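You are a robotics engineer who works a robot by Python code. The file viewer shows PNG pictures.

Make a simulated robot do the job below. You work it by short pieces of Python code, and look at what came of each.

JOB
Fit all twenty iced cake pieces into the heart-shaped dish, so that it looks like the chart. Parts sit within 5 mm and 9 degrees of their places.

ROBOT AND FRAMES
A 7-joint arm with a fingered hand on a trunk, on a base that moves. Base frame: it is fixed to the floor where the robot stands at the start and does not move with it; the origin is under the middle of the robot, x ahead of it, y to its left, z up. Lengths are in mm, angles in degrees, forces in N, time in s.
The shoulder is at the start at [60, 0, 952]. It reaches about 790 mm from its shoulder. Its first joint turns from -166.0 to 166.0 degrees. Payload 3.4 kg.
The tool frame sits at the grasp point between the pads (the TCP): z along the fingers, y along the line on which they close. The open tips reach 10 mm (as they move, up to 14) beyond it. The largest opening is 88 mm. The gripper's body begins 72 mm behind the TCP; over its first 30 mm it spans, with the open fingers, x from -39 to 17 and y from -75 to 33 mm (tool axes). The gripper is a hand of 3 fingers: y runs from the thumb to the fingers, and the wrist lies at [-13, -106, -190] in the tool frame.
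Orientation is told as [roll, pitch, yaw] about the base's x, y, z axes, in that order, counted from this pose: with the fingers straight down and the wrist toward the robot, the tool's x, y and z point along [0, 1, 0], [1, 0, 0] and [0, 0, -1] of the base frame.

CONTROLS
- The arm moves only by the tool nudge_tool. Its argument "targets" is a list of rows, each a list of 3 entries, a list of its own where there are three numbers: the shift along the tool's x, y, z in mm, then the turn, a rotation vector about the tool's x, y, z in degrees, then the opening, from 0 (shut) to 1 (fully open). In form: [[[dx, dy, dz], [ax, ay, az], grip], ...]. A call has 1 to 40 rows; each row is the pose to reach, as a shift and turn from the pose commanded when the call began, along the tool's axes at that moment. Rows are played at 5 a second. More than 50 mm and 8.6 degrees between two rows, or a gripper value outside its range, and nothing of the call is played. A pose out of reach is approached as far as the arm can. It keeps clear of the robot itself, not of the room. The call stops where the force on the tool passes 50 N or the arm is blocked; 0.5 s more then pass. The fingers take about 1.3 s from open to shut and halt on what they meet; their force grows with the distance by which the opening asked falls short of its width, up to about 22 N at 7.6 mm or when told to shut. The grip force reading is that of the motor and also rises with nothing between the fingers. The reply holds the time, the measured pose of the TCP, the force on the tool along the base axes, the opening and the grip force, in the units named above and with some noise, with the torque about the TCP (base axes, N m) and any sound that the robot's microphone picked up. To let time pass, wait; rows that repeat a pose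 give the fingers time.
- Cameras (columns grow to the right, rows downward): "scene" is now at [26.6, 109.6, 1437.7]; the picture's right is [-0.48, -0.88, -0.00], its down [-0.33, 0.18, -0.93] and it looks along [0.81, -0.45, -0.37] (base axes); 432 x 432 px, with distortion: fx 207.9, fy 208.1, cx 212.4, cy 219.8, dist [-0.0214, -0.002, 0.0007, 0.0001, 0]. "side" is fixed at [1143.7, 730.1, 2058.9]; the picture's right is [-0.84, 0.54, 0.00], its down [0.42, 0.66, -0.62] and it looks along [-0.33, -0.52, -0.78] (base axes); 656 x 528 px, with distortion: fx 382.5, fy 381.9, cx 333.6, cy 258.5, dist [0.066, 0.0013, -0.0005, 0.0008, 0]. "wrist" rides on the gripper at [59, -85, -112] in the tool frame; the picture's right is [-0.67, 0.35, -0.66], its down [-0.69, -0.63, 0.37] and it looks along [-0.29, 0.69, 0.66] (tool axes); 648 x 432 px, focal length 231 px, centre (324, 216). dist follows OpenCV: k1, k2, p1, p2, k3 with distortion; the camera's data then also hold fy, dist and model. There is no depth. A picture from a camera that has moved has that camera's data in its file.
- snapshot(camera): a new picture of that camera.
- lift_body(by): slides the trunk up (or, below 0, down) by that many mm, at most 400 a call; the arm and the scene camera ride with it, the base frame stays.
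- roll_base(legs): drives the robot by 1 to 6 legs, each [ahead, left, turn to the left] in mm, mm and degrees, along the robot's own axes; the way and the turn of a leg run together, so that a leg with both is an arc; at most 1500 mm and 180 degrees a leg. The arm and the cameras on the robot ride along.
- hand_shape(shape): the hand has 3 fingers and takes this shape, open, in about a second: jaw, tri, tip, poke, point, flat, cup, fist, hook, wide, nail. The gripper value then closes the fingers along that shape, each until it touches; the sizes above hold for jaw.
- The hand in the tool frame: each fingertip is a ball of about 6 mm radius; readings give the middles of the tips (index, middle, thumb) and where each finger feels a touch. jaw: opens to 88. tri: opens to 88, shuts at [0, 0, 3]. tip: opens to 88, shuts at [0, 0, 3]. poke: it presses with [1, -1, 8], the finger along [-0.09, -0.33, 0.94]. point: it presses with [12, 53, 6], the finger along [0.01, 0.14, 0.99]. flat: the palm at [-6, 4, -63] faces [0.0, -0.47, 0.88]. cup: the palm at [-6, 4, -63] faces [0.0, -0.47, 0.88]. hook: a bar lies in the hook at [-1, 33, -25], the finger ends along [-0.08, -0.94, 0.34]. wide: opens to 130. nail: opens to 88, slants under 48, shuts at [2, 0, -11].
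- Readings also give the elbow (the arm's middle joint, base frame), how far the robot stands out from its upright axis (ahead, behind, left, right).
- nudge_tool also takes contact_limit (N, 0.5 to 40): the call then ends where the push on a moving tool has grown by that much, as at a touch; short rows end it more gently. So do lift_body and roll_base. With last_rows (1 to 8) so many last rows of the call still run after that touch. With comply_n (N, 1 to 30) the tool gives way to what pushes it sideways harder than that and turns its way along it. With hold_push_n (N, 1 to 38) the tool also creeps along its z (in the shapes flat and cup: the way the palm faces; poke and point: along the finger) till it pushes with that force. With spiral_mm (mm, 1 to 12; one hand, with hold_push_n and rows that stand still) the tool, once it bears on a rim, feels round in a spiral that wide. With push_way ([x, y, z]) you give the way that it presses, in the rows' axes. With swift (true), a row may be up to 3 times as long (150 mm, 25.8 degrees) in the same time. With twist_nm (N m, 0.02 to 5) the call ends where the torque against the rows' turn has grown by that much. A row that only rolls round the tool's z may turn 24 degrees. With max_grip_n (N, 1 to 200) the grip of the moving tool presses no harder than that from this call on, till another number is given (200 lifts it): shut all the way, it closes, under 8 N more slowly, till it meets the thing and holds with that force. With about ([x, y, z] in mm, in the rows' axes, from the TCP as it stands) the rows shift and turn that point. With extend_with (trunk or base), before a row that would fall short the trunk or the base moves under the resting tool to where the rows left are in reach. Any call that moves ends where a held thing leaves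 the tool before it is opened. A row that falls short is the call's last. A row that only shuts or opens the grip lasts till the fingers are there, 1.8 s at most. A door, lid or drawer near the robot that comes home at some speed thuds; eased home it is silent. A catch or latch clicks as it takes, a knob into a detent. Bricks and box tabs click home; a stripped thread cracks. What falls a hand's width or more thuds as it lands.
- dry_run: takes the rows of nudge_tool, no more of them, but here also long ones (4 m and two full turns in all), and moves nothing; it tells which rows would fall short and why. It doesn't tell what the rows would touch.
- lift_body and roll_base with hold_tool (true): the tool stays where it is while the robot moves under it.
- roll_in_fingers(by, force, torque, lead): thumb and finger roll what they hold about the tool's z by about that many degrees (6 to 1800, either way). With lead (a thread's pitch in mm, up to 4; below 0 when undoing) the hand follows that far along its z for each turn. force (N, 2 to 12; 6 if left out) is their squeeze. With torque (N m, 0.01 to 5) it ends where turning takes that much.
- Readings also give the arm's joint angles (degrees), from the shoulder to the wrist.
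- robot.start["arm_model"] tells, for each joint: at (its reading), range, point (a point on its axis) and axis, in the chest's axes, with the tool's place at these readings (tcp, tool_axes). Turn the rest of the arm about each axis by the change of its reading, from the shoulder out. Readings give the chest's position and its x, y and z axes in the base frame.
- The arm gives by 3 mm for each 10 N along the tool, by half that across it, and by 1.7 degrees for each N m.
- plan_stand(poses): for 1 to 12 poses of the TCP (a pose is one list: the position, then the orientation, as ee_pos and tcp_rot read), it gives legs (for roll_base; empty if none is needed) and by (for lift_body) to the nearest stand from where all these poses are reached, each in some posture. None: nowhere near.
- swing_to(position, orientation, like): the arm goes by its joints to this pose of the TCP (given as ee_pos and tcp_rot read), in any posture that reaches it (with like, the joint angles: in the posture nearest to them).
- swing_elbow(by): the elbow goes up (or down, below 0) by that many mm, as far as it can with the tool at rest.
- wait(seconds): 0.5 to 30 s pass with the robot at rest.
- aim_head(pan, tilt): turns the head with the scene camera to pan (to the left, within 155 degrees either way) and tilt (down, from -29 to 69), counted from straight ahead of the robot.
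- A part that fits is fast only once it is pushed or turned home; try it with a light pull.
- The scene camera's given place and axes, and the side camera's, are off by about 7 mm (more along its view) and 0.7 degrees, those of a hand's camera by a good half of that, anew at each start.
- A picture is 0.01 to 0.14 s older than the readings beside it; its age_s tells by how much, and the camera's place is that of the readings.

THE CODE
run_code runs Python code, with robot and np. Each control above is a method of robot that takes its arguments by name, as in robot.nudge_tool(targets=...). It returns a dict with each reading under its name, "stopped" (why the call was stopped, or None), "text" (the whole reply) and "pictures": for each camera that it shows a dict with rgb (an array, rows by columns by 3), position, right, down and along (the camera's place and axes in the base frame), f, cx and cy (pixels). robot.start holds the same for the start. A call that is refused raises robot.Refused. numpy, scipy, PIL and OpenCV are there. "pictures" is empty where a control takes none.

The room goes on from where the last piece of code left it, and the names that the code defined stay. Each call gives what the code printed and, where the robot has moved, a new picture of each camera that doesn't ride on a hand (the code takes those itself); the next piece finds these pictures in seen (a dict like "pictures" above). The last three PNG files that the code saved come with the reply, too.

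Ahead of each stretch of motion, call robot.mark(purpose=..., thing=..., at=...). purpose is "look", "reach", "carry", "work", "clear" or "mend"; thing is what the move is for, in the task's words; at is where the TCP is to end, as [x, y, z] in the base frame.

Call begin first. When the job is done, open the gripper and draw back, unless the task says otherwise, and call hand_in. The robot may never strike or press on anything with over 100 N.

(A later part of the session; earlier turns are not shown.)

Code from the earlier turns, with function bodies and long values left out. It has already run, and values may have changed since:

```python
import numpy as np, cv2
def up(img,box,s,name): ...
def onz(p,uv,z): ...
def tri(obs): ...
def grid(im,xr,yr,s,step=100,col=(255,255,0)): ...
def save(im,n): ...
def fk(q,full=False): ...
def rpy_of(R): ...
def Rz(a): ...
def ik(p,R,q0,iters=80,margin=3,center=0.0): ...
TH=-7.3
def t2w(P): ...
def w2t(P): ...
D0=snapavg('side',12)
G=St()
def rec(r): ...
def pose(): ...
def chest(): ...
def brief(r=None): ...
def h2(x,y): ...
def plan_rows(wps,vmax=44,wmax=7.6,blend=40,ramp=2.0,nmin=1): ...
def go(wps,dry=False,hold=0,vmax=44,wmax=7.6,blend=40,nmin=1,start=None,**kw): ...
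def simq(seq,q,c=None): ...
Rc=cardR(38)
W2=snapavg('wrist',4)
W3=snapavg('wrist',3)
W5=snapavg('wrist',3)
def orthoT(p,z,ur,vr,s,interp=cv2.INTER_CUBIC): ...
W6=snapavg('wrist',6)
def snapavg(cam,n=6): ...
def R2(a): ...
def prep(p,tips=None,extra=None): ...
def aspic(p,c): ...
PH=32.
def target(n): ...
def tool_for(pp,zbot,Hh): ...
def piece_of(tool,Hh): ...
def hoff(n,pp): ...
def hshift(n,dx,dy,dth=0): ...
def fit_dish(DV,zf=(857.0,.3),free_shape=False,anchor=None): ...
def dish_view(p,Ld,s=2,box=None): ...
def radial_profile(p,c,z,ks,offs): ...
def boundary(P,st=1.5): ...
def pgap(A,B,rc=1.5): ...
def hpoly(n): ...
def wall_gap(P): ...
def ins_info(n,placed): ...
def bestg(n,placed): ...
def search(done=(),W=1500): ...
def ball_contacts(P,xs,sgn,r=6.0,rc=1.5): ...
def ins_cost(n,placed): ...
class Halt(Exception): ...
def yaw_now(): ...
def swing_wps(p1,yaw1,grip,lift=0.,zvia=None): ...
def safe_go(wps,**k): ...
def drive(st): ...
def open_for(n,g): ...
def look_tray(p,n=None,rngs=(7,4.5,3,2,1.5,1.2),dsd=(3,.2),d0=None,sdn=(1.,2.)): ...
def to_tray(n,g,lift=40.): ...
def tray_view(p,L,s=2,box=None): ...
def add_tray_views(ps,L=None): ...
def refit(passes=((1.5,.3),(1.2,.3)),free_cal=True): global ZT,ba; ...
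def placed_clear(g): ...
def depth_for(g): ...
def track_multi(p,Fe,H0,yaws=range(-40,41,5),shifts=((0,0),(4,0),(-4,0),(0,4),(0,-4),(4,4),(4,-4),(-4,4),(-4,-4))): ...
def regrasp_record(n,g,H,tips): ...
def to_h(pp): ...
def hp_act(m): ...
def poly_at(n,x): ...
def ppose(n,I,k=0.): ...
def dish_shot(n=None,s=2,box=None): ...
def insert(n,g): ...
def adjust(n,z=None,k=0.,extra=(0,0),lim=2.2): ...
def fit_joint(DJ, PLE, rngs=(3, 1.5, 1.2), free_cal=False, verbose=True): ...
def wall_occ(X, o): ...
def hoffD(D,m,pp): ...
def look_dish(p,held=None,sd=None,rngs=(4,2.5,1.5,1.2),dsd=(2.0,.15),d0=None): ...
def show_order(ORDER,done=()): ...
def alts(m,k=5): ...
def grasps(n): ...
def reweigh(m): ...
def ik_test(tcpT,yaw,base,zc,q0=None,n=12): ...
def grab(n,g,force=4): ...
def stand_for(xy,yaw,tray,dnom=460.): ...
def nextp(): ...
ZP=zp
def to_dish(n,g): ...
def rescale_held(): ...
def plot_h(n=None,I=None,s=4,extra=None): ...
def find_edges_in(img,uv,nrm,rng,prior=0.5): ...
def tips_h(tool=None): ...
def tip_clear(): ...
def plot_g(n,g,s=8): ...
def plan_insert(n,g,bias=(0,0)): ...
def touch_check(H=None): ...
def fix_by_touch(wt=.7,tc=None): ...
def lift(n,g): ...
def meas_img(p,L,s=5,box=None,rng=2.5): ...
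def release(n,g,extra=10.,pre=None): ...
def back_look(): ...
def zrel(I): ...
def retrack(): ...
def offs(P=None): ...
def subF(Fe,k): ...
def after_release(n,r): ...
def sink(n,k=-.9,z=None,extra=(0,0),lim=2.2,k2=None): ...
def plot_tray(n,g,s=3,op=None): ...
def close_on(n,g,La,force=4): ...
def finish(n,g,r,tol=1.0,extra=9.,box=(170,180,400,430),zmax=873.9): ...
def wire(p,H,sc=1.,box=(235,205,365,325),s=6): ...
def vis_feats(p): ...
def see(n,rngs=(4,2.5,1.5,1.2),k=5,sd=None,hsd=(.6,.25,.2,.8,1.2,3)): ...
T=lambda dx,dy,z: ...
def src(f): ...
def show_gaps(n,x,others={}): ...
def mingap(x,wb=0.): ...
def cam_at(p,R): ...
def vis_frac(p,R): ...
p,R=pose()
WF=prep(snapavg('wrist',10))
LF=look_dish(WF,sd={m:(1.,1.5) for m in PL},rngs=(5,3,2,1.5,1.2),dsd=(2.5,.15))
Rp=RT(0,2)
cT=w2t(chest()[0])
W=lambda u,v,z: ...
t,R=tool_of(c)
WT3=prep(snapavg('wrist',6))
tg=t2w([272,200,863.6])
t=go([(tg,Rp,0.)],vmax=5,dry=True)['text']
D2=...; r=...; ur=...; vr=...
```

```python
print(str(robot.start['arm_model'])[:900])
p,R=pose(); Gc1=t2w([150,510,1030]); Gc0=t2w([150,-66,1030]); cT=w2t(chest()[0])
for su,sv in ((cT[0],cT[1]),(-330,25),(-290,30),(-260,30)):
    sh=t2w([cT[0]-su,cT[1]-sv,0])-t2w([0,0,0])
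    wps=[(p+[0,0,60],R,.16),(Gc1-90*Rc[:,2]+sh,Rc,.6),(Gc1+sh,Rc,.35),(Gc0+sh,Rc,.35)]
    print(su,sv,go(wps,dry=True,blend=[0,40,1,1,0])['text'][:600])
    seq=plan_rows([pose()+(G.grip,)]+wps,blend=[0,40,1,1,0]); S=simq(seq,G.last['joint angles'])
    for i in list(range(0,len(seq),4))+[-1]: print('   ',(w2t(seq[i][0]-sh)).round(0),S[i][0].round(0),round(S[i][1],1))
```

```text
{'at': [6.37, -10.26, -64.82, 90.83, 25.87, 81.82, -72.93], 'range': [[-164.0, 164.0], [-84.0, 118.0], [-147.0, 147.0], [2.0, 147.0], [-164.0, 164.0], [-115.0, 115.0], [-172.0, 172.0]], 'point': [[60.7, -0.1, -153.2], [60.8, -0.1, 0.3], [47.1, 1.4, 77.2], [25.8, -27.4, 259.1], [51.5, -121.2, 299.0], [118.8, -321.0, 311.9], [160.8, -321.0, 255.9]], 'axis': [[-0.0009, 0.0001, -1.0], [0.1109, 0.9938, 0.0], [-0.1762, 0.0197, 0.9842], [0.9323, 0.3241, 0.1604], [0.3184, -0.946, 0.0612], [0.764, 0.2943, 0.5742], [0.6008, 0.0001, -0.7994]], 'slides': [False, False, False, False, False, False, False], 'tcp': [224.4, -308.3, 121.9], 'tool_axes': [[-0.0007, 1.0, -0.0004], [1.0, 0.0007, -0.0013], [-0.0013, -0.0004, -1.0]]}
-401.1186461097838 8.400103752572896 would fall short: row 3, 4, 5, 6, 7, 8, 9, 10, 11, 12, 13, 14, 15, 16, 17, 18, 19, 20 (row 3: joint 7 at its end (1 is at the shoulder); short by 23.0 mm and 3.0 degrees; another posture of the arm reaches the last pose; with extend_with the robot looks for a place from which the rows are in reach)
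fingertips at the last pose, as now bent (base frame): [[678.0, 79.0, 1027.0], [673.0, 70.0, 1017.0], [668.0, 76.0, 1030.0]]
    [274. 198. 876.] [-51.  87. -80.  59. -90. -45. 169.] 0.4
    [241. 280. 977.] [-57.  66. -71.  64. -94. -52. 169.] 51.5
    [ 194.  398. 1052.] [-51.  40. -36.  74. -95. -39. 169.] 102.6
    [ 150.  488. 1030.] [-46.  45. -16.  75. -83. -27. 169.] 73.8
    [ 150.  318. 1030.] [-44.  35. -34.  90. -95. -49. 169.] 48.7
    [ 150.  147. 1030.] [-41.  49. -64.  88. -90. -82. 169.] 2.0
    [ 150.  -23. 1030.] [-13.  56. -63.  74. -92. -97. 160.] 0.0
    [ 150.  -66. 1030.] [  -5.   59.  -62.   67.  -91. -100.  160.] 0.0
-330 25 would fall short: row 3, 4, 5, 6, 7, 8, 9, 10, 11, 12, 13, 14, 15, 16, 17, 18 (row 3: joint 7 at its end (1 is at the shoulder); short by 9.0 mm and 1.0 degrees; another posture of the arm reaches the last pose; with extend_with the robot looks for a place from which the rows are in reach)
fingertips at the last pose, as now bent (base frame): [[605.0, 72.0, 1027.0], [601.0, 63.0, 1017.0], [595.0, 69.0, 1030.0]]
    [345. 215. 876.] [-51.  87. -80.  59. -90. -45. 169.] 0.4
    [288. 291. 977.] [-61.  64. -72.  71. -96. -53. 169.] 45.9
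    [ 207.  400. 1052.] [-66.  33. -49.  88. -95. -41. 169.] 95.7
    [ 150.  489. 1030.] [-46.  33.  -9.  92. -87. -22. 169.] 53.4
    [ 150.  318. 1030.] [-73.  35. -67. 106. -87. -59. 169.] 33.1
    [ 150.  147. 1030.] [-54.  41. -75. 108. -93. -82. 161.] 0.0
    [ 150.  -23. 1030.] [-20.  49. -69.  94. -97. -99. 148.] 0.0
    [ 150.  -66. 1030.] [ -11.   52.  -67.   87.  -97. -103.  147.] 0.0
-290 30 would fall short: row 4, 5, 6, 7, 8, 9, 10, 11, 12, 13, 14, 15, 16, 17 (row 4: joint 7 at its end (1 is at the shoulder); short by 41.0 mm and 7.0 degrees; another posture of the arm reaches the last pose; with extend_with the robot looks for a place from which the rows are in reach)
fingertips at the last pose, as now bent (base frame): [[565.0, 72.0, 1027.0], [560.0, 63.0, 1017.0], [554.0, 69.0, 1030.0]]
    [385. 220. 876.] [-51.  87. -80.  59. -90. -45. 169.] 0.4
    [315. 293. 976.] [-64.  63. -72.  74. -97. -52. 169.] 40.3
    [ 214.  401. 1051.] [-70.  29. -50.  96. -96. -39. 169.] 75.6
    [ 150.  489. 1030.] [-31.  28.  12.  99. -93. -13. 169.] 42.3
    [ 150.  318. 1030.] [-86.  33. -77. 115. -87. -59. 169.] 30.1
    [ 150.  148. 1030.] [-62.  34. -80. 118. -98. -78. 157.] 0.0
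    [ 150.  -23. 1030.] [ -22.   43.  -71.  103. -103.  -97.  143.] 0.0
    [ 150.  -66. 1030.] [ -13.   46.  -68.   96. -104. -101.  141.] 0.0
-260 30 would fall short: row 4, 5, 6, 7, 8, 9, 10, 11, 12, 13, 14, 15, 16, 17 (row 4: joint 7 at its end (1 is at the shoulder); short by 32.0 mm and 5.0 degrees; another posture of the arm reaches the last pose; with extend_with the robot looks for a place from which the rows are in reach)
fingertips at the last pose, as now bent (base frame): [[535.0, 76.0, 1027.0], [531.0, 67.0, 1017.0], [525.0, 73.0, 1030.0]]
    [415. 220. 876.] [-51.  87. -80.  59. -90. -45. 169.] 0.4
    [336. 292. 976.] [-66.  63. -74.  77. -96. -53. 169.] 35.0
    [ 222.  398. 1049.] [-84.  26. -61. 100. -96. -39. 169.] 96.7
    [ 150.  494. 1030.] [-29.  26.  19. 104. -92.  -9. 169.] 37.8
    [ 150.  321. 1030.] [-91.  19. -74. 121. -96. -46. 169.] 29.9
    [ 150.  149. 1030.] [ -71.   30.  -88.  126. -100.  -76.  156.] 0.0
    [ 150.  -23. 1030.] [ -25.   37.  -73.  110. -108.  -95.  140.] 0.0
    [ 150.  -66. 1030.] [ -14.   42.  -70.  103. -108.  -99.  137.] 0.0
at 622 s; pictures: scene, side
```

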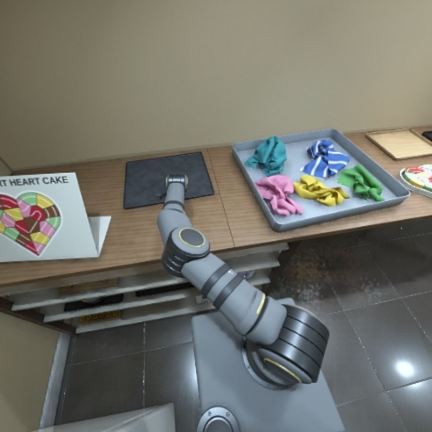

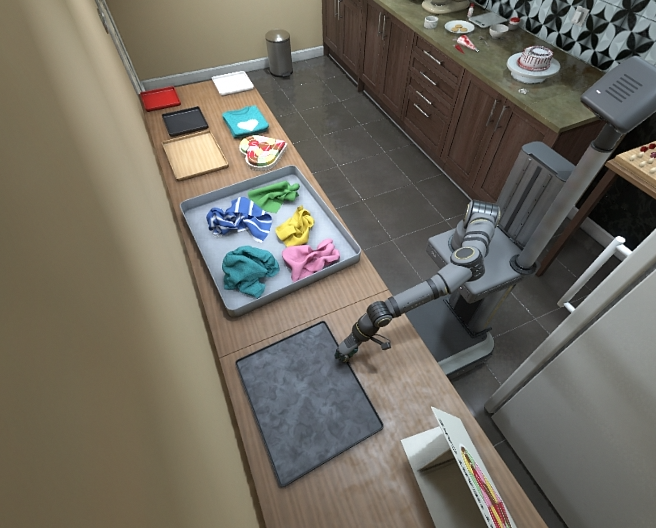

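```python
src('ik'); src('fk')
p,R=pose(); cp,C=chest()
for up_ in ([0,0,70],[-20,0,70],[-40,0,90]):
    print(up_,go([(p,R,.16),(p+[0,0,20],R,.16),(p+Rz(TH)@np.array(up_,float),R,.3)],dry=True,blend=10)['text'][:200])
for su,sv in ((cT[0],cT[1]),(-330,25)):
  c=(np.r_[t2w([su,sv,0])[:2],cp[2]],C)
  for seed in ([-40,40,-10,70,70,30,0],[-20,40,20,70,70,30,0],[-50,40,-30,70,70,30,0]):
    seq=plan_rows([(Gc1-130*Rc[:,2],Rc,.6),(Gc1,Rc,.35),(Gc0,Rc,.35)],blend=1); S=simq([seq[0]]*8+seq,np.array(seed,float),c)[8:]
    print(su,sv,seed)
    for i in [0,3,4,8,12,-1]: print('   ',w2t(seq[i][0]).round(0),S[i][0].round(0),round(S[i][1],1))
```

```text
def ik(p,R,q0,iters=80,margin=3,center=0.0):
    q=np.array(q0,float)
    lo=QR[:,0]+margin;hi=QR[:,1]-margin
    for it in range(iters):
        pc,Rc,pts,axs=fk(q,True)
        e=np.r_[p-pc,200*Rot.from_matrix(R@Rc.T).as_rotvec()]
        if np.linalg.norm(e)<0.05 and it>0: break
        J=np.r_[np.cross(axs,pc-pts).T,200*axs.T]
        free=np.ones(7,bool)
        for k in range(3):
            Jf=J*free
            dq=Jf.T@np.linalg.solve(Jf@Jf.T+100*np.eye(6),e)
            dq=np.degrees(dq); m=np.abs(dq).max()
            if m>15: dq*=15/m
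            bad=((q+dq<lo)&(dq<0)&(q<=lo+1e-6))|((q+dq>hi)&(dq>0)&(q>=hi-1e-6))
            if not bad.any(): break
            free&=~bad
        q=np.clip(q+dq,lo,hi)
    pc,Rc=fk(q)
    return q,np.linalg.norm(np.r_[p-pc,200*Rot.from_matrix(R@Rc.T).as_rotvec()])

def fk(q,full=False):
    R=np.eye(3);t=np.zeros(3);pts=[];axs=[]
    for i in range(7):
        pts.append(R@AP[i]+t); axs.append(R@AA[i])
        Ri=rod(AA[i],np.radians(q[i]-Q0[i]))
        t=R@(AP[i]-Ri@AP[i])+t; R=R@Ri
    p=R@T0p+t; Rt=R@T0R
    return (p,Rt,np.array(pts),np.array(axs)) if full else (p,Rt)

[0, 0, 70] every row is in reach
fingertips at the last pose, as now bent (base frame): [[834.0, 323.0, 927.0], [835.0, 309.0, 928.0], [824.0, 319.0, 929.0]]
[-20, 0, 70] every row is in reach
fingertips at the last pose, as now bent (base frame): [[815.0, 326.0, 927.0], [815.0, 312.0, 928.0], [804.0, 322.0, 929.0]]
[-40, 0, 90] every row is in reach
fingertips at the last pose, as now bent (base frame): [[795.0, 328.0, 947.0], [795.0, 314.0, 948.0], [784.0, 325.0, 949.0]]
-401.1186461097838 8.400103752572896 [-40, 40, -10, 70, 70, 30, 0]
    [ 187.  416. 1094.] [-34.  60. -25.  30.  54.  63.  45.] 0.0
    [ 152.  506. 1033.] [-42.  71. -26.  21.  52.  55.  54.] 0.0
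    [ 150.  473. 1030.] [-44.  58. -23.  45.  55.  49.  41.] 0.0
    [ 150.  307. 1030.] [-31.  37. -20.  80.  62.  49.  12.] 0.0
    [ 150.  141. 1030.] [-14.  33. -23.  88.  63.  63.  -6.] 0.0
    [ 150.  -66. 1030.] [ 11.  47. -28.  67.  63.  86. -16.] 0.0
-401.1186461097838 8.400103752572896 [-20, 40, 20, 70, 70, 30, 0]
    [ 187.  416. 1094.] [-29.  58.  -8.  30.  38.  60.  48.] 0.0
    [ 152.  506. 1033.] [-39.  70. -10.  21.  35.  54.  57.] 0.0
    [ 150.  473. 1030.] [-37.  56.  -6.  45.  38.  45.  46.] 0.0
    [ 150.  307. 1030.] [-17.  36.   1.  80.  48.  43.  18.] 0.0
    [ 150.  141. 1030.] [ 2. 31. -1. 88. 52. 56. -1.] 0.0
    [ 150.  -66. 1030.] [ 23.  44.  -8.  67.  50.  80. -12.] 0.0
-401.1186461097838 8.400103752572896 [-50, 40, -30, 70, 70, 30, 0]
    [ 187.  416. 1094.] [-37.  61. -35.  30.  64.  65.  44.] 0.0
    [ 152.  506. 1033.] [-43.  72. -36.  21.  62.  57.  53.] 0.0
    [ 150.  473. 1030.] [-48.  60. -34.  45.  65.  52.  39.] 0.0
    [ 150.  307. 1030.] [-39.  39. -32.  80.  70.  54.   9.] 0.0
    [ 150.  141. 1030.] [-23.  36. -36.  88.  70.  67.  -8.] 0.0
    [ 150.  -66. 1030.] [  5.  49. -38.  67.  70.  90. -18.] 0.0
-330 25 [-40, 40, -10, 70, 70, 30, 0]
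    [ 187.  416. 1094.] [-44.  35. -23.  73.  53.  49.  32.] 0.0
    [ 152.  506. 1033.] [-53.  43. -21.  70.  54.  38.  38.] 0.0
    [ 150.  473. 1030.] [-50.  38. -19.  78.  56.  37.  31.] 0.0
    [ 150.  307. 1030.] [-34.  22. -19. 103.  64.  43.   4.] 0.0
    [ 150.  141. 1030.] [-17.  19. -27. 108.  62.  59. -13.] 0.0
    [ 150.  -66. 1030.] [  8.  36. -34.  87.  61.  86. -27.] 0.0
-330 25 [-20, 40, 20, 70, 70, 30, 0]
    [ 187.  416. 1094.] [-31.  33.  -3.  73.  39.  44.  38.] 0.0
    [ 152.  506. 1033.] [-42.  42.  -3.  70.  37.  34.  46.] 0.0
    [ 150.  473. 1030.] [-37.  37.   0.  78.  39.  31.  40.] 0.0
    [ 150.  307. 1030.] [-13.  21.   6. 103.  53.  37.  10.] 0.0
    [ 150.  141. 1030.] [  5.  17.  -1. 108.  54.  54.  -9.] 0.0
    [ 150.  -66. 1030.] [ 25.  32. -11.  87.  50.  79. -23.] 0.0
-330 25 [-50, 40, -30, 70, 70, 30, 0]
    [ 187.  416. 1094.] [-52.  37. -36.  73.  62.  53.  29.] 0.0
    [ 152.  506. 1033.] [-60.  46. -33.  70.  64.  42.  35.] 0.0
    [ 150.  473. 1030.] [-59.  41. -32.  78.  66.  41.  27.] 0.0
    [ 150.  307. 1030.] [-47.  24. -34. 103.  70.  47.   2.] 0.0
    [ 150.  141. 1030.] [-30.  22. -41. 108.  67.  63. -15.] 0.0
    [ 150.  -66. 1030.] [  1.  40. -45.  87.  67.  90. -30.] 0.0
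at 622 s; pictures: scene, side
```

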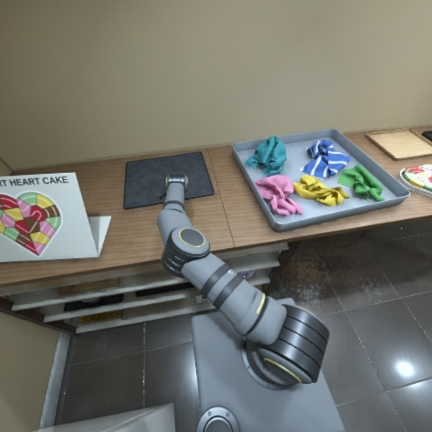

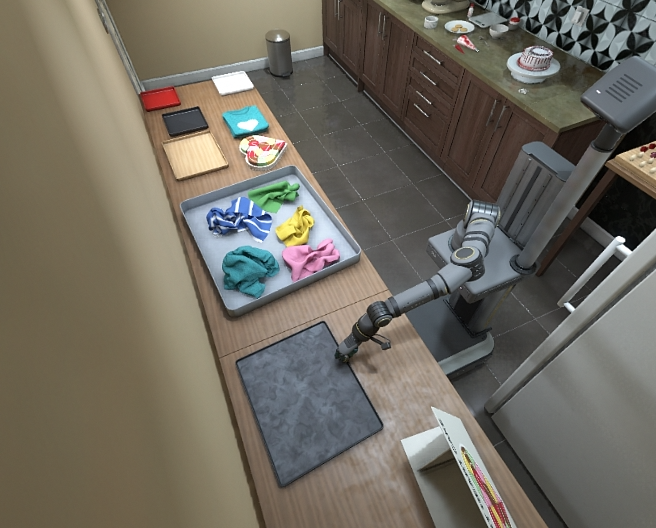

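```python
p,R=pose(); tg=p+Rz(TH)@np.array([-50,0,130.])
wps=[(p+[0,0,25],R,.16),(tg,R,.6)]
print(go(wps,dry=True,blend=20)['text'][:80])
robot.mark(purpose='clear',thing='the empty tray',at=tg.round(0).tolist())
r=rec(robot.nudge_tool(targets=[[[0,0,0],[0,0,0],.14]])); G.grip=.14; print(r['opening'],r.get('touch'),r['wrist_force'])
r=safe_go(wps,blend=20,vmax=36); brief()
q0=np.array(G.last['joint angles']); cp,C=chest(); cn=np.r_[t2w([-340,22,0])[:2],cp[2]]
HP=np.array([[5,40,9],[-9,40,9],[0,-40,12],[20,62,-40],[-24,62,-40],[59,-85,-112],[80,-100,-120],[-13,-106,-190]],float)
for back,dv in ((130,0),(110,-50),(80,-90)):
    pre=Gc1-back*Rc[:,2]+Rz(TH)@np.array([0,dv,0.])
    q1,e=ik(C.T@(pre-cn),C.T@Rc,[-45,35,-25,75,55,45,25]); print(w2t(pre).round(0),q1.round(0),round(e,2))
    for f in np.linspace(0,1,9):
        pp,RR=fk(q0+(q1-q0)*f); X=w2t((HP@RR.T+pp)@C.T+cn); print('   ',w2t(C@pp+cn).round(0),'max v',X[:,1].max().round(0),'min z',X[:,2].min().round(0),'max u',X[:,0].max().round(0))
```

```text
every row is in reach
fingertips at the last pose, as now bent (base frame): [[7
11.6 [[8.5, 13.3, 11.4], None, None] [0.5, 0.0, 1.7]
t 626.3 stop None ee(T) [222.9 198.4 991.7] rot [0.1, -1.8, -6.8] F [-0.9, -1.0, 0.6] open 52.6 0.1 q [-61.5, 61.4, -72.6, 76.1, -114.8, -43.7, 168.2] chest(T) [-399.7    8.3 1087.3] hd 0.08
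[ 190.  408. 1099.] [-44.  37. -26.  68.  55.  52.  32.] 0.02
    [283. 212. 991.] max v 292.0 min z 978.0 max u 344.0
    [ 322.  263. 1025.] max v 307.0 min z 1003.0 max u 374.0
    [ 353.  279. 1069.] max v 316.0 min z 1041.0 max u 393.0
    [ 372.  266. 1099.] max v 319.0 min z 1069.0 max u 410.0
    [ 374.  246. 1101.] max v 317.0 min z 1074.0 max u 411.0
    [ 355.  243. 1079.] max v 317.0 min z 1059.0 max u 393.0
    [ 316.  274. 1054.] max v 328.0 min z 1041.0 max u 365.0
    [ 258.  336. 1054.] max v 359.0 min z 1030.0 max u 322.0
    [ 190.  408. 1099.] max v 418.0 min z 1068.0 max u 264.0
[ 184.  373. 1089.] [-42.  32. -25.  77.  56.  51.  25.] 0.02
    [283. 212. 991.] max v 292.0 min z 978.0 max u 344.0
    [ 321.  254. 1024.] max v 299.0 min z 1002.0 max u 374.0
    [ 352.  261. 1066.] max v 302.0 min z 1038.0 max u 392.0
    [ 370.  240. 1092.] max v 298.0 min z 1062.0 max u 408.0
    [ 369.  213. 1089.] max v 290.0 min z 1063.0 max u 406.0
    [ 346.  208. 1064.] max v 287.0 min z 1045.0 max u 384.0
    [ 304.  239. 1039.] max v 296.0 min z 1025.0 max u 355.0
    [ 248.  301. 1041.] max v 324.0 min z 1016.0 max u 312.0
    [ 184.  373. 1089.] max v 383.0 min z 1058.0 max u 258.0
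[ 175.  357. 1073.] [-41.  29. -24.  84.  58.  48.  20.] 0.0
    [283. 212. 991.] max v 292.0 min z 978.0 max u 344.0
    [ 319.  249. 1021.] max v 295.0 min z 1000.0 max u 372.0
    [ 349.  251. 1060.] max v 293.0 min z 1032.0 max u 390.0
    [ 366.  226. 1082.] max v 286.0 min z 1053.0 max u 404.0
    [ 362.  197. 1076.] max v 276.0 min z 1050.0 max u 400.0
    [ 337.  191. 1049.] max v 272.0 min z 1030.0 max u 377.0
    [ 292.  222. 1023.] max v 280.0 min z 1008.0 max u 345.0
    [ 236.  285. 1025.] max v 307.0 min z 1000.0 max u 301.0
    [ 175.  357. 1073.] max v 367.0 min z 1042.0 max u 249.0
at 626 s; pictures: scene, side
```

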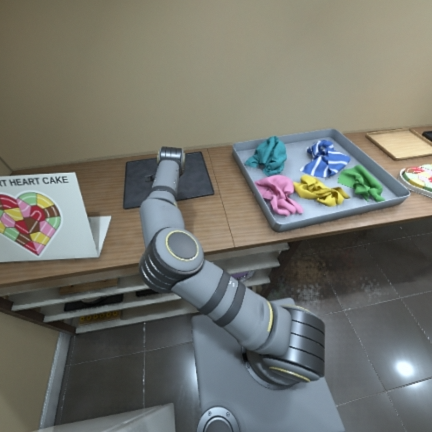

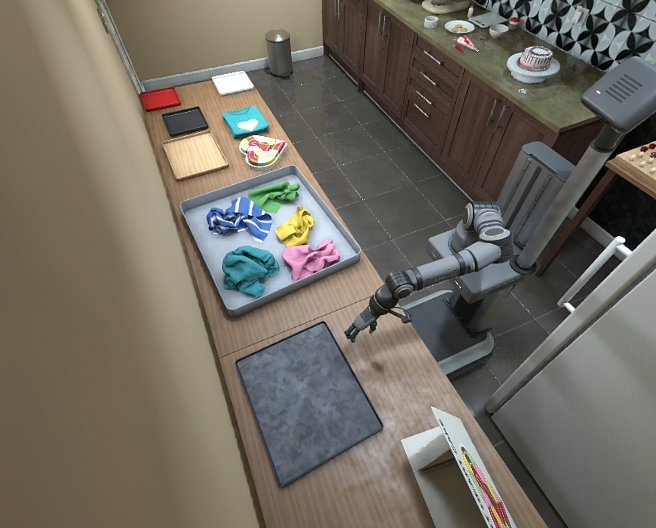

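```python
robot.mark(purpose='reach',thing='the chart (its right edge), to put it back',at=Gc1.round(0).tolist())
drive((-340,22)); brief()
pre=Gc1-110*Rc[:,2]+Rz(TH)@np.array([0,-45,0.])
r=rec(robot.swing_to(position=pre.round(1).tolist(),orientation=[float(x) for x in rpy_of(Rc)],like=[-42,32,-25,77,56,51,25])); brief()
WC=prep(snapavg('wrist',6)); up(WC['rgb'],(0,0,648,432),2,'a.png')
print(go([(Gc1-60*Rc[:,2],Rc,.6),(Gc1,Rc,.35),(Gc0,Rc,.35)],dry=True,blend=[0,20,1,0])['text'][:300])
```

```text
t 627.6 stop None ee(T) [286.  213.1 991.3] rot [0.1, -1.8, -6.9] F [-0.5, 0.9, -0.1] open 53.5 0.1 q [-61.4, 61.4, -72.6, 76.1, -114.8, -43.7, 168.3] chest(T) [-339.7   22.9 1087.1] hd 0.02
t 631.4 stop None ee(T) [ 183.8  378.  1087.8] rot [51.8, 29.8, -7.4] F [-0.7, -0.9, 0.0] open 53.5 0.1 q [-40.3, 32.4, -22.3, 76.6, 54.4, 49.9, 26.7] chest(T) [-340.1   22.8 1087.3] hd 0.03
every row is in reach
fingertips at the last pose, as now bent (base frame): [[703.0, 74.0, 1015.0], [696.0, 64.0, 1005.0], [645.0, 77.0, 1045.0]]
at 631 s; pictures: scene, side, a.png
```

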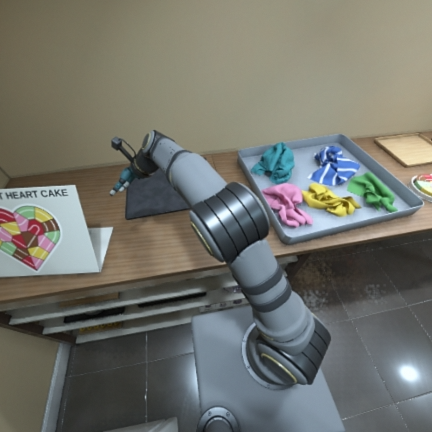

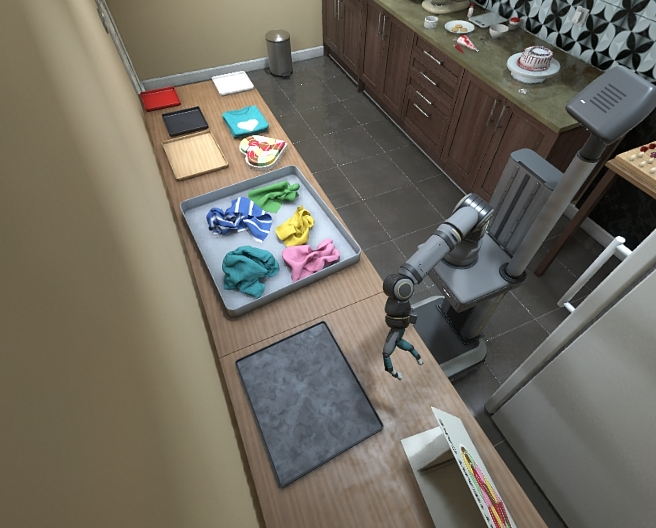

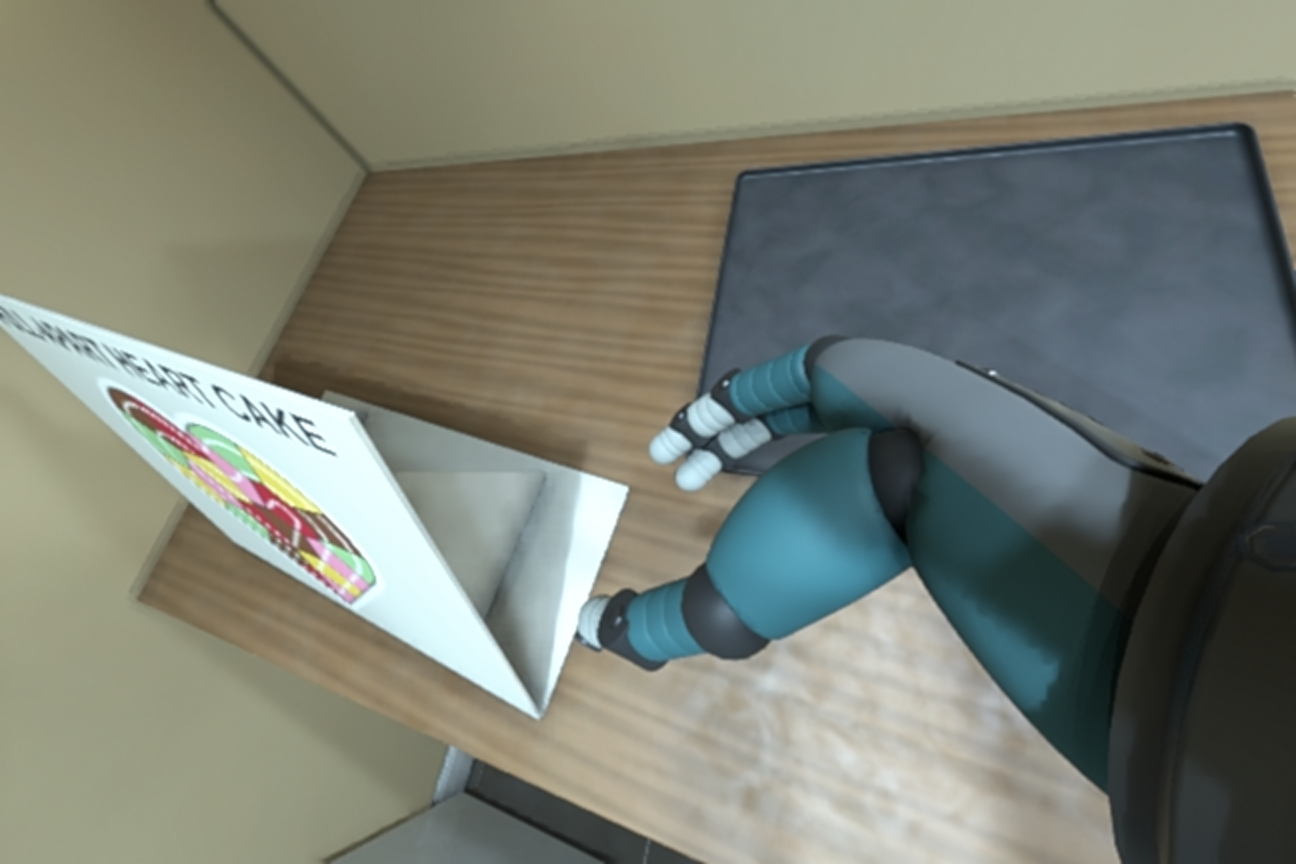

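```python
for nm,ob in {'top right':[(W6,h2(704,184)),(WC,h2(351,413))],'bottom right':[(W6,h2(703,753)),(WC,h2(538,718))]}.items():
    X,e=tri(ob); print(nm,w2t(X).round(1),e)
print('base corners now',w2t(onz(WC,[h2(629,487),h2(326,391),h2(538,718),h2(237,543)],856)).round(0))
print('tray corners',w2t(onz(WC,[h2(738,172),h2(1250,123),h2(745,474)],861.5)).round(0))
print('orig: front right, front left',w2t(onz(W2,[h2(646,735),h2(246,581),h2(547,439)],856)).round(0))
```

```text
top right [ 196.5  479.5 1117.3] [array([1.4, 3. ]), array([-1. , -1.1])]
bottom right [ 47.7 495.4 862.4] [array([-0. ,  0.4]), array([ 0.1, -0.3])]
base corners now [[236. 474. 856.]
 [282. 887. 856.]
 [ 45. 498. 856.]
 [ 92. 909. 856.]]
tray corners [[588. 442. 862.]
 [608.  45. 862.]
 [263. 377. 862.]]
orig: front right, front left [[ 51. -92. 856.]
 [ 49. 334. 856.]
 [241.  54. 856.]]
at 631 s; pictures: none, as the robot has not moved
```

```python
Gc1=t2w([149,509,1030])
r=safe_go([(Gc1-55*Rc[:,2],Rc,.55),(Gc1,Rc,.35)],vmax=26,blend=25); brief(); print(r.get('touch'))
r=rec(robot.nudge_tool(targets=[[[0,0,0],[0,0,0],0.0]],max_grip_n=200)); G.grip=0.; brief(); print(r.get('touch'),r['fingertips'])
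WC2=prep(snapavg('wrist',4)); up(WC2['rgb'],(0,0,648,432),2,'a.png')
t=r.get('touch') or [None]*3
if t[2] is not None and (t[0] is not None or t[1] is not None):
    robot.mark(purpose='carry',thing='the chart, slid back to where it stood',at=t2w([151,-67,1030]).round(0).tolist())
    r=safe_go([(t2w([148,300,1031]),Rc,0.)],vmax=18); brief(); print(r.get('touch'))
    D3=snapavg('side',8); ur=(-30,680);vr=(-200,800)
    save(grid(orthoT(D3,857,ur,vr,1.2),ur,vr,1.2,50),'b.png')
    WC3=prep(snapavg('wrist',4)); up(WC3['rgb'],(0,0,648,432),2,'c.png')
```

```text
t 633.7 stop None ee(T) [ 149.2  510.1 1030.6] rot [52.3, 30.4, -7.1] F [-1.1, 0.0, -0.3] open 30.5 0.2 q [-51.0, 45.9, -19.0, 65.3, 52.0, 39.1, 40.2] chest(T) [-340.1   23.1 1087.3] hd 0.03
None
t 636.2 stop None ee(T) [ 149.3  510.4 1030.7] rot [52.4, 30.2, -7.2] F [0.7, -0.2, 0.0] open 0.0 21.3 q [-51.1, 45.8, -19.1, 65.4, 52.0, 39.0, 40.3] chest(T) [-340.    23.2 1087.3] hd 0.03
[[6.0, 1.1, 3.6], [-10.2, 0.0, 3.6], [0.3, -3.3, 2.1]] [[4.5, 2.6, 3.9], [-10.8, 2.5, 3.1], [-0.7, -6.3, 1.7]]
t 639.4 stop None ee(T) [ 148.6  300.5 1033.3] rot [52.0, 30.1, -7.2] F [0.4, 0.2, -2.2] open 0.0 22.3 q [-32.0, 22.5, -17.9, 100.8, 62.0, 44.3, 5.4] chest(T) [-340.    22.7 1086.9] hd 0.03
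[[4.5, -0.1, 4.1], [-8.8, 0.7, 3.4], [-0.5, -3.0, 1.3]]
at 639 s; pictures: scene, side, a.png, b.png, c.png
```

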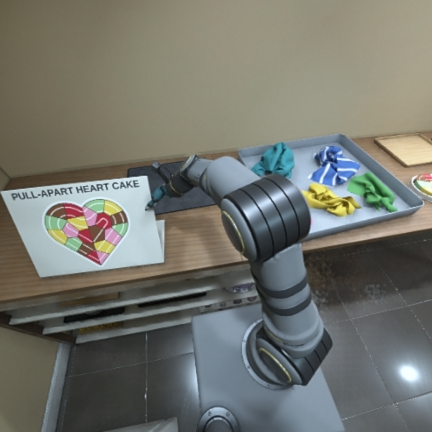

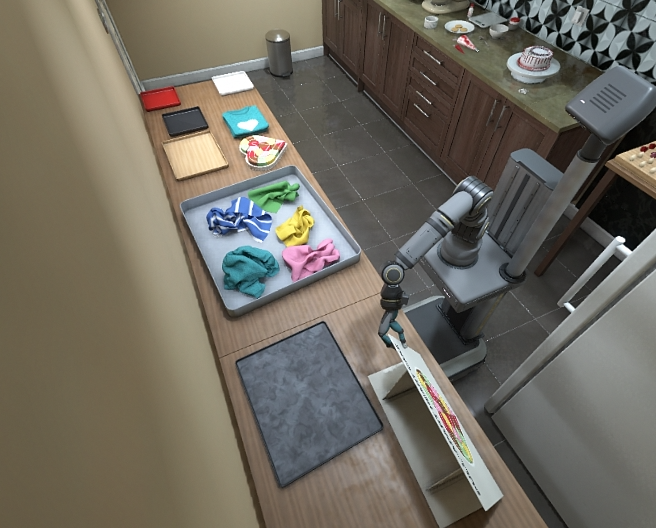

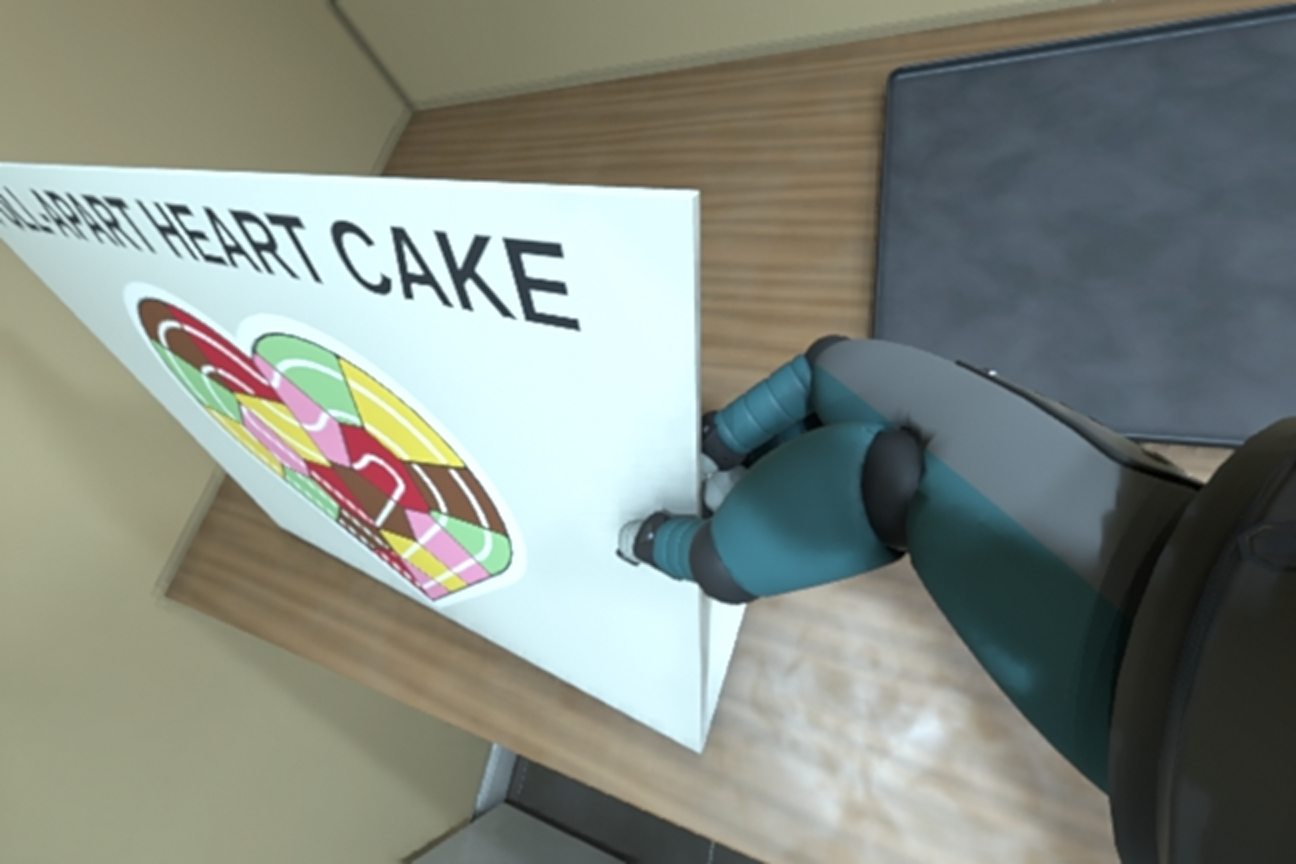

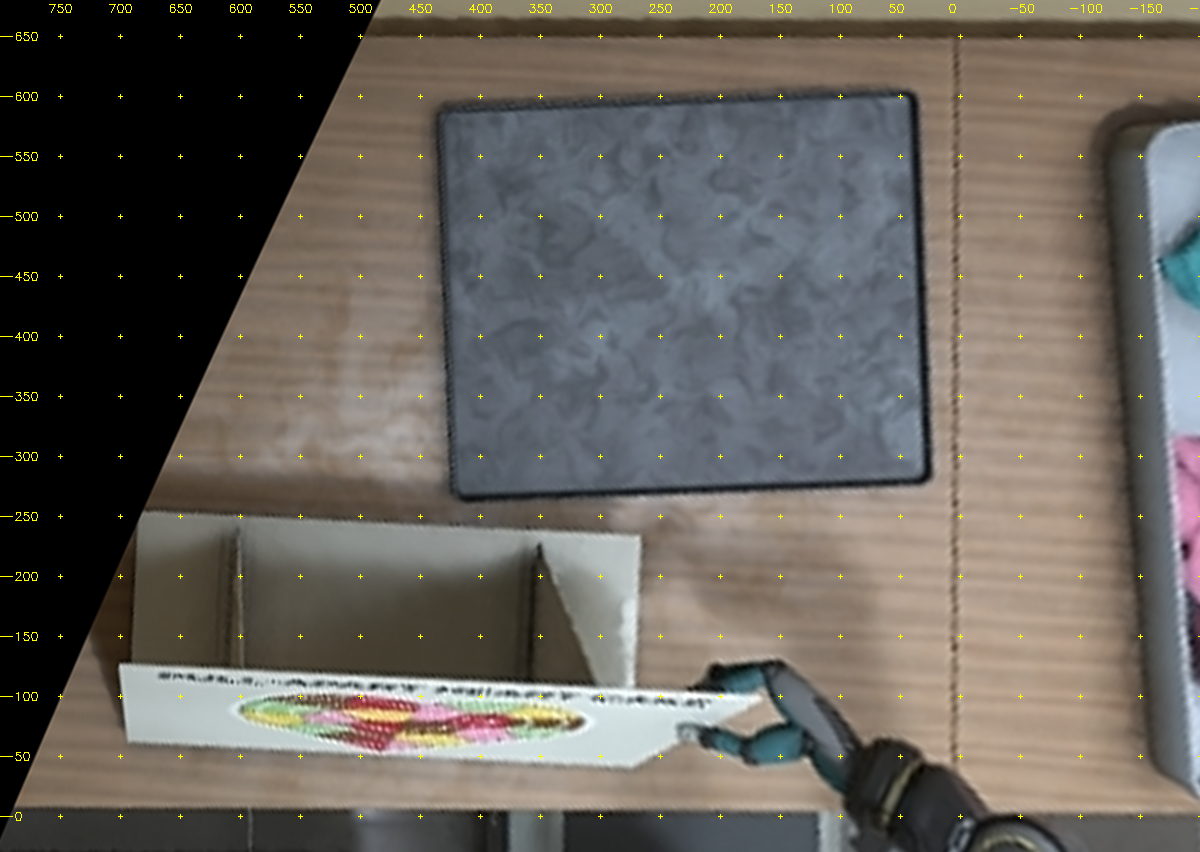

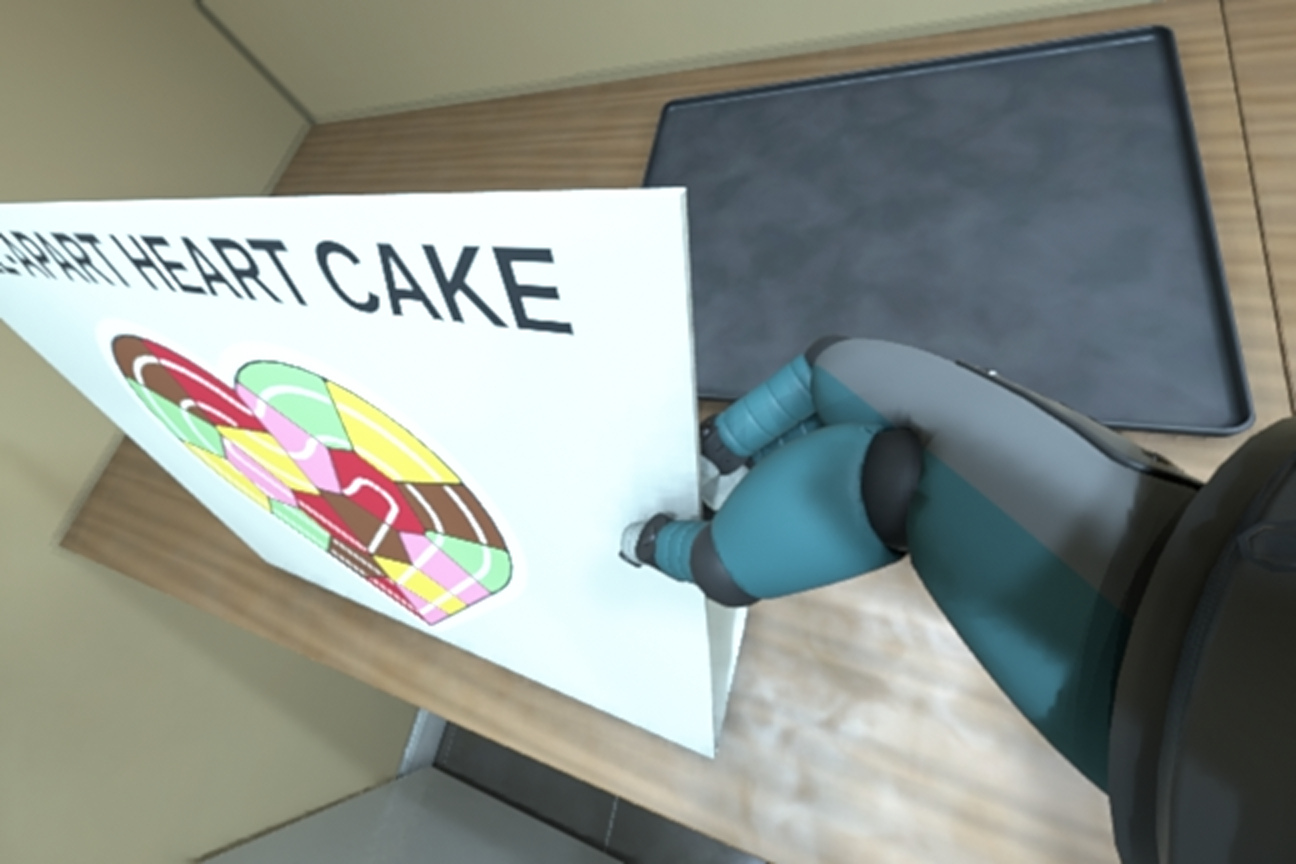

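```python
r=safe_go([(t2w([149,0,1032.5]),Rc,0.),(t2w([151.5,-66,1029.5]),Rc,0.)],vmax=20,blend=20); brief(); print(r.get('touch'))
D4=snapavg('side',8); ur=(-30,680);vr=(-250,600)
save(np.hstack([grid(orthoT(D0,857,ur,vr,.9),ur,vr,.9,100),grid(orthoT(D4,857,ur,vr,.9),ur,vr,.9,100)]),'b.png')
WC4=prep(snapavg('wrist',4)); up(WC4['rgb'],(0,0,648,432),2,'a.png')
```

```text
t 644.0 stop None ee(T) [ 151.6  -68.4 1031.9] rot [51.8, 30.0, -7.2] F [0.4, 1.6, 0.3] open 0.0 21.9 q [8.6, 37.6, -33.2, 83.4, 61.1, 85.9, -25.7] chest(T) [-339.5   22.1 1087.9] hd 0.03
[[3.7, -0.7, 3.4], [-8.4, -0.7, 2.9], [0.9, -3.1, 1.4]]
at 644 s; pictures: scene, side, b.png, a.png
```

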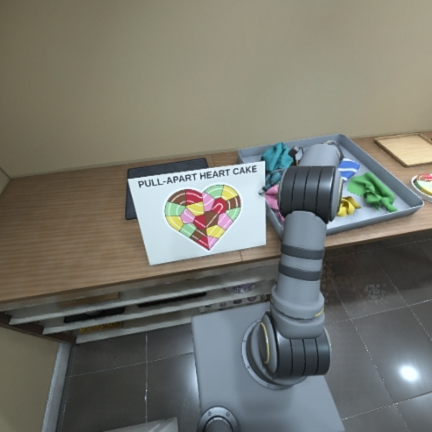

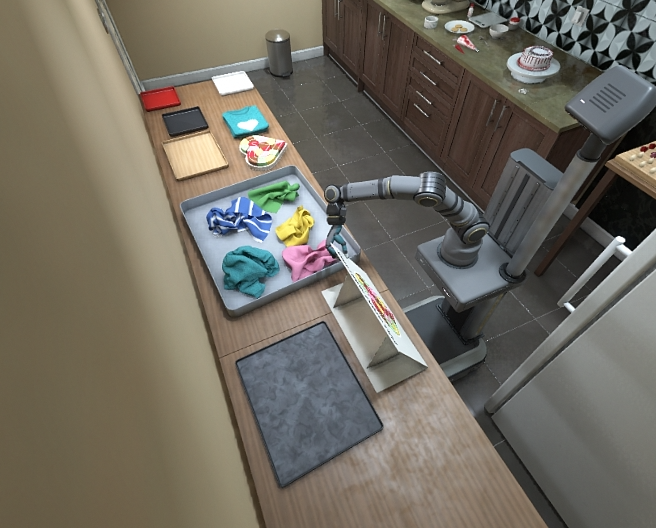

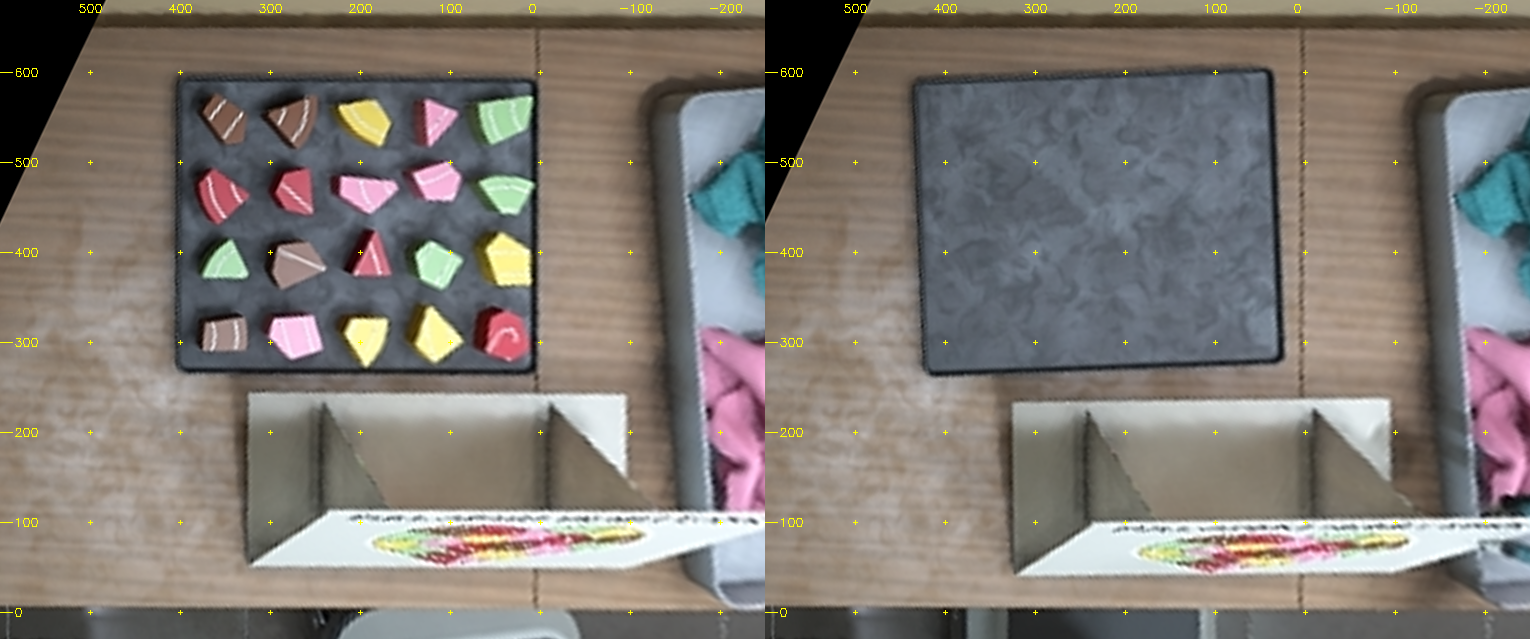

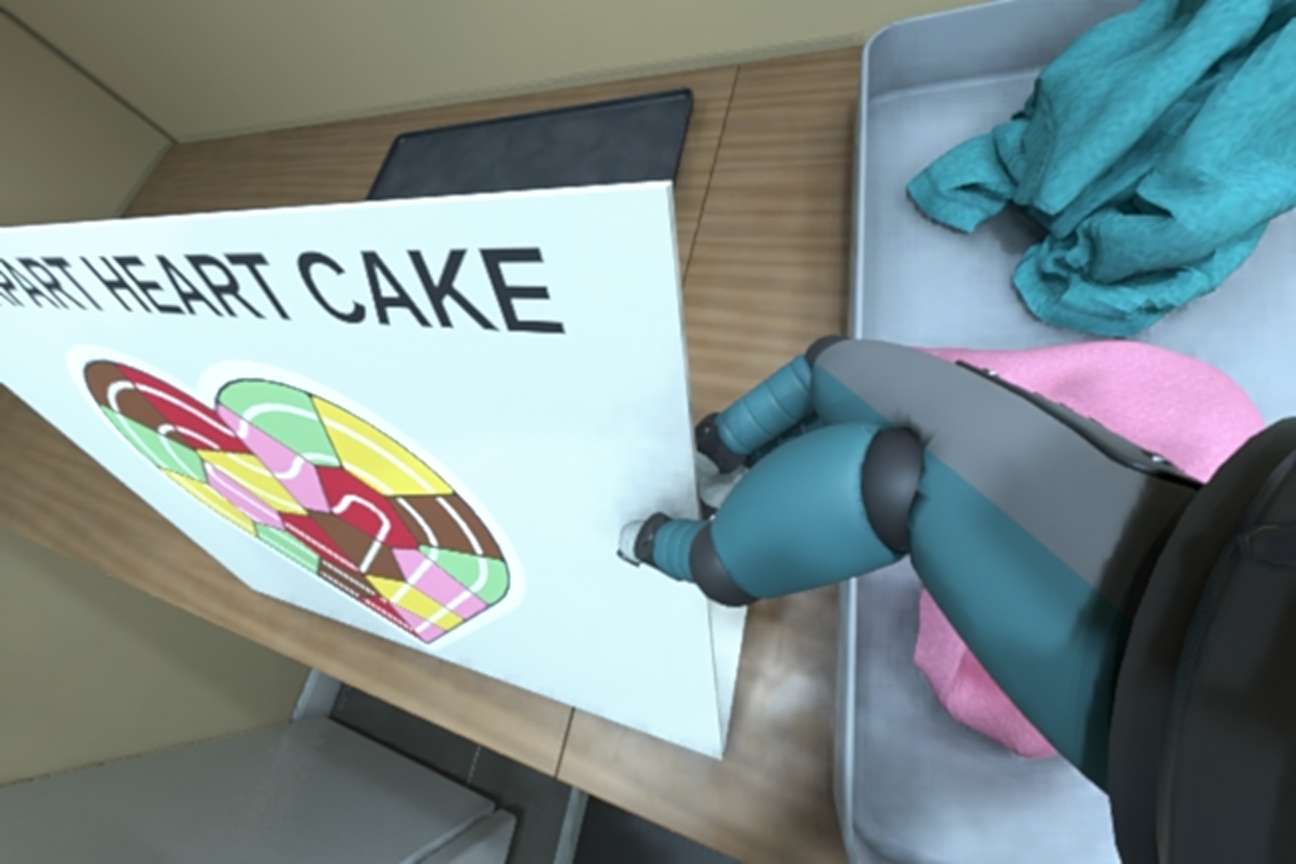

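```python
p,R=pose(); tg=p-120*R[:,2]
robot.mark(purpose='clear',thing='the chart',at=tg.round(0).tolist())
r=rec(robot.nudge_tool(targets=[[[0,0,0],[0,0,0],.4]])); G.grip=.4; print(r['opening'],r.get('touch'),r['wrist_force'])
r=safe_go([(p-60*R[:,2],R,.6),(tg,R,1.)],vmax=30); brief(); print(r.get('touch'))
D5=snapavg('side',12); S5=snapavg('scene',8)
ur=(-30,680);vr=(-1900,600)
save(np.vstack([grid(orthoT(D0,857,ur,vr,.6),ur,vr,.6,200),grid(orthoT(D5,857,ur,vr,.6),ur,vr,.6,200)]),'a.png')
d=np.abs(D5['rgb'].astype(int)-D0['rgb'].astype(int)).max(2); save(cv2.resize(np.clip(d*4,0,255).astype(np.uint8),None,fx=2,fy=2)[...,None].repeat(3,2),'b.png')
ur=(10,290);vr=(-1130,-820); a=orthoT(D5,ZP+PH,ur,vr,2.4); b=orthoT(aspic(WF,LF['c']),ZP+PH,ur,vr,2.4); save(np.hstack([a,b]),'c.png')
```

```text
35.0 None [0.0, -0.1, 0.0]
t 648.5 stop None ee(T) [ 186.9 -163.4 1096.3] rot [51.8, 30.1, -7.2] F [-0.3, 0.3, -0.4] open 87.0 0.0 q [31.0, 60.9, -28.7, 27.7, 67.0, 107.1, -5.7] chest(T) [-339.4   21.6 1087.9] hd 0.03
None
at 648 s; pictures: scene, side, a.png, b.png, c.png
```

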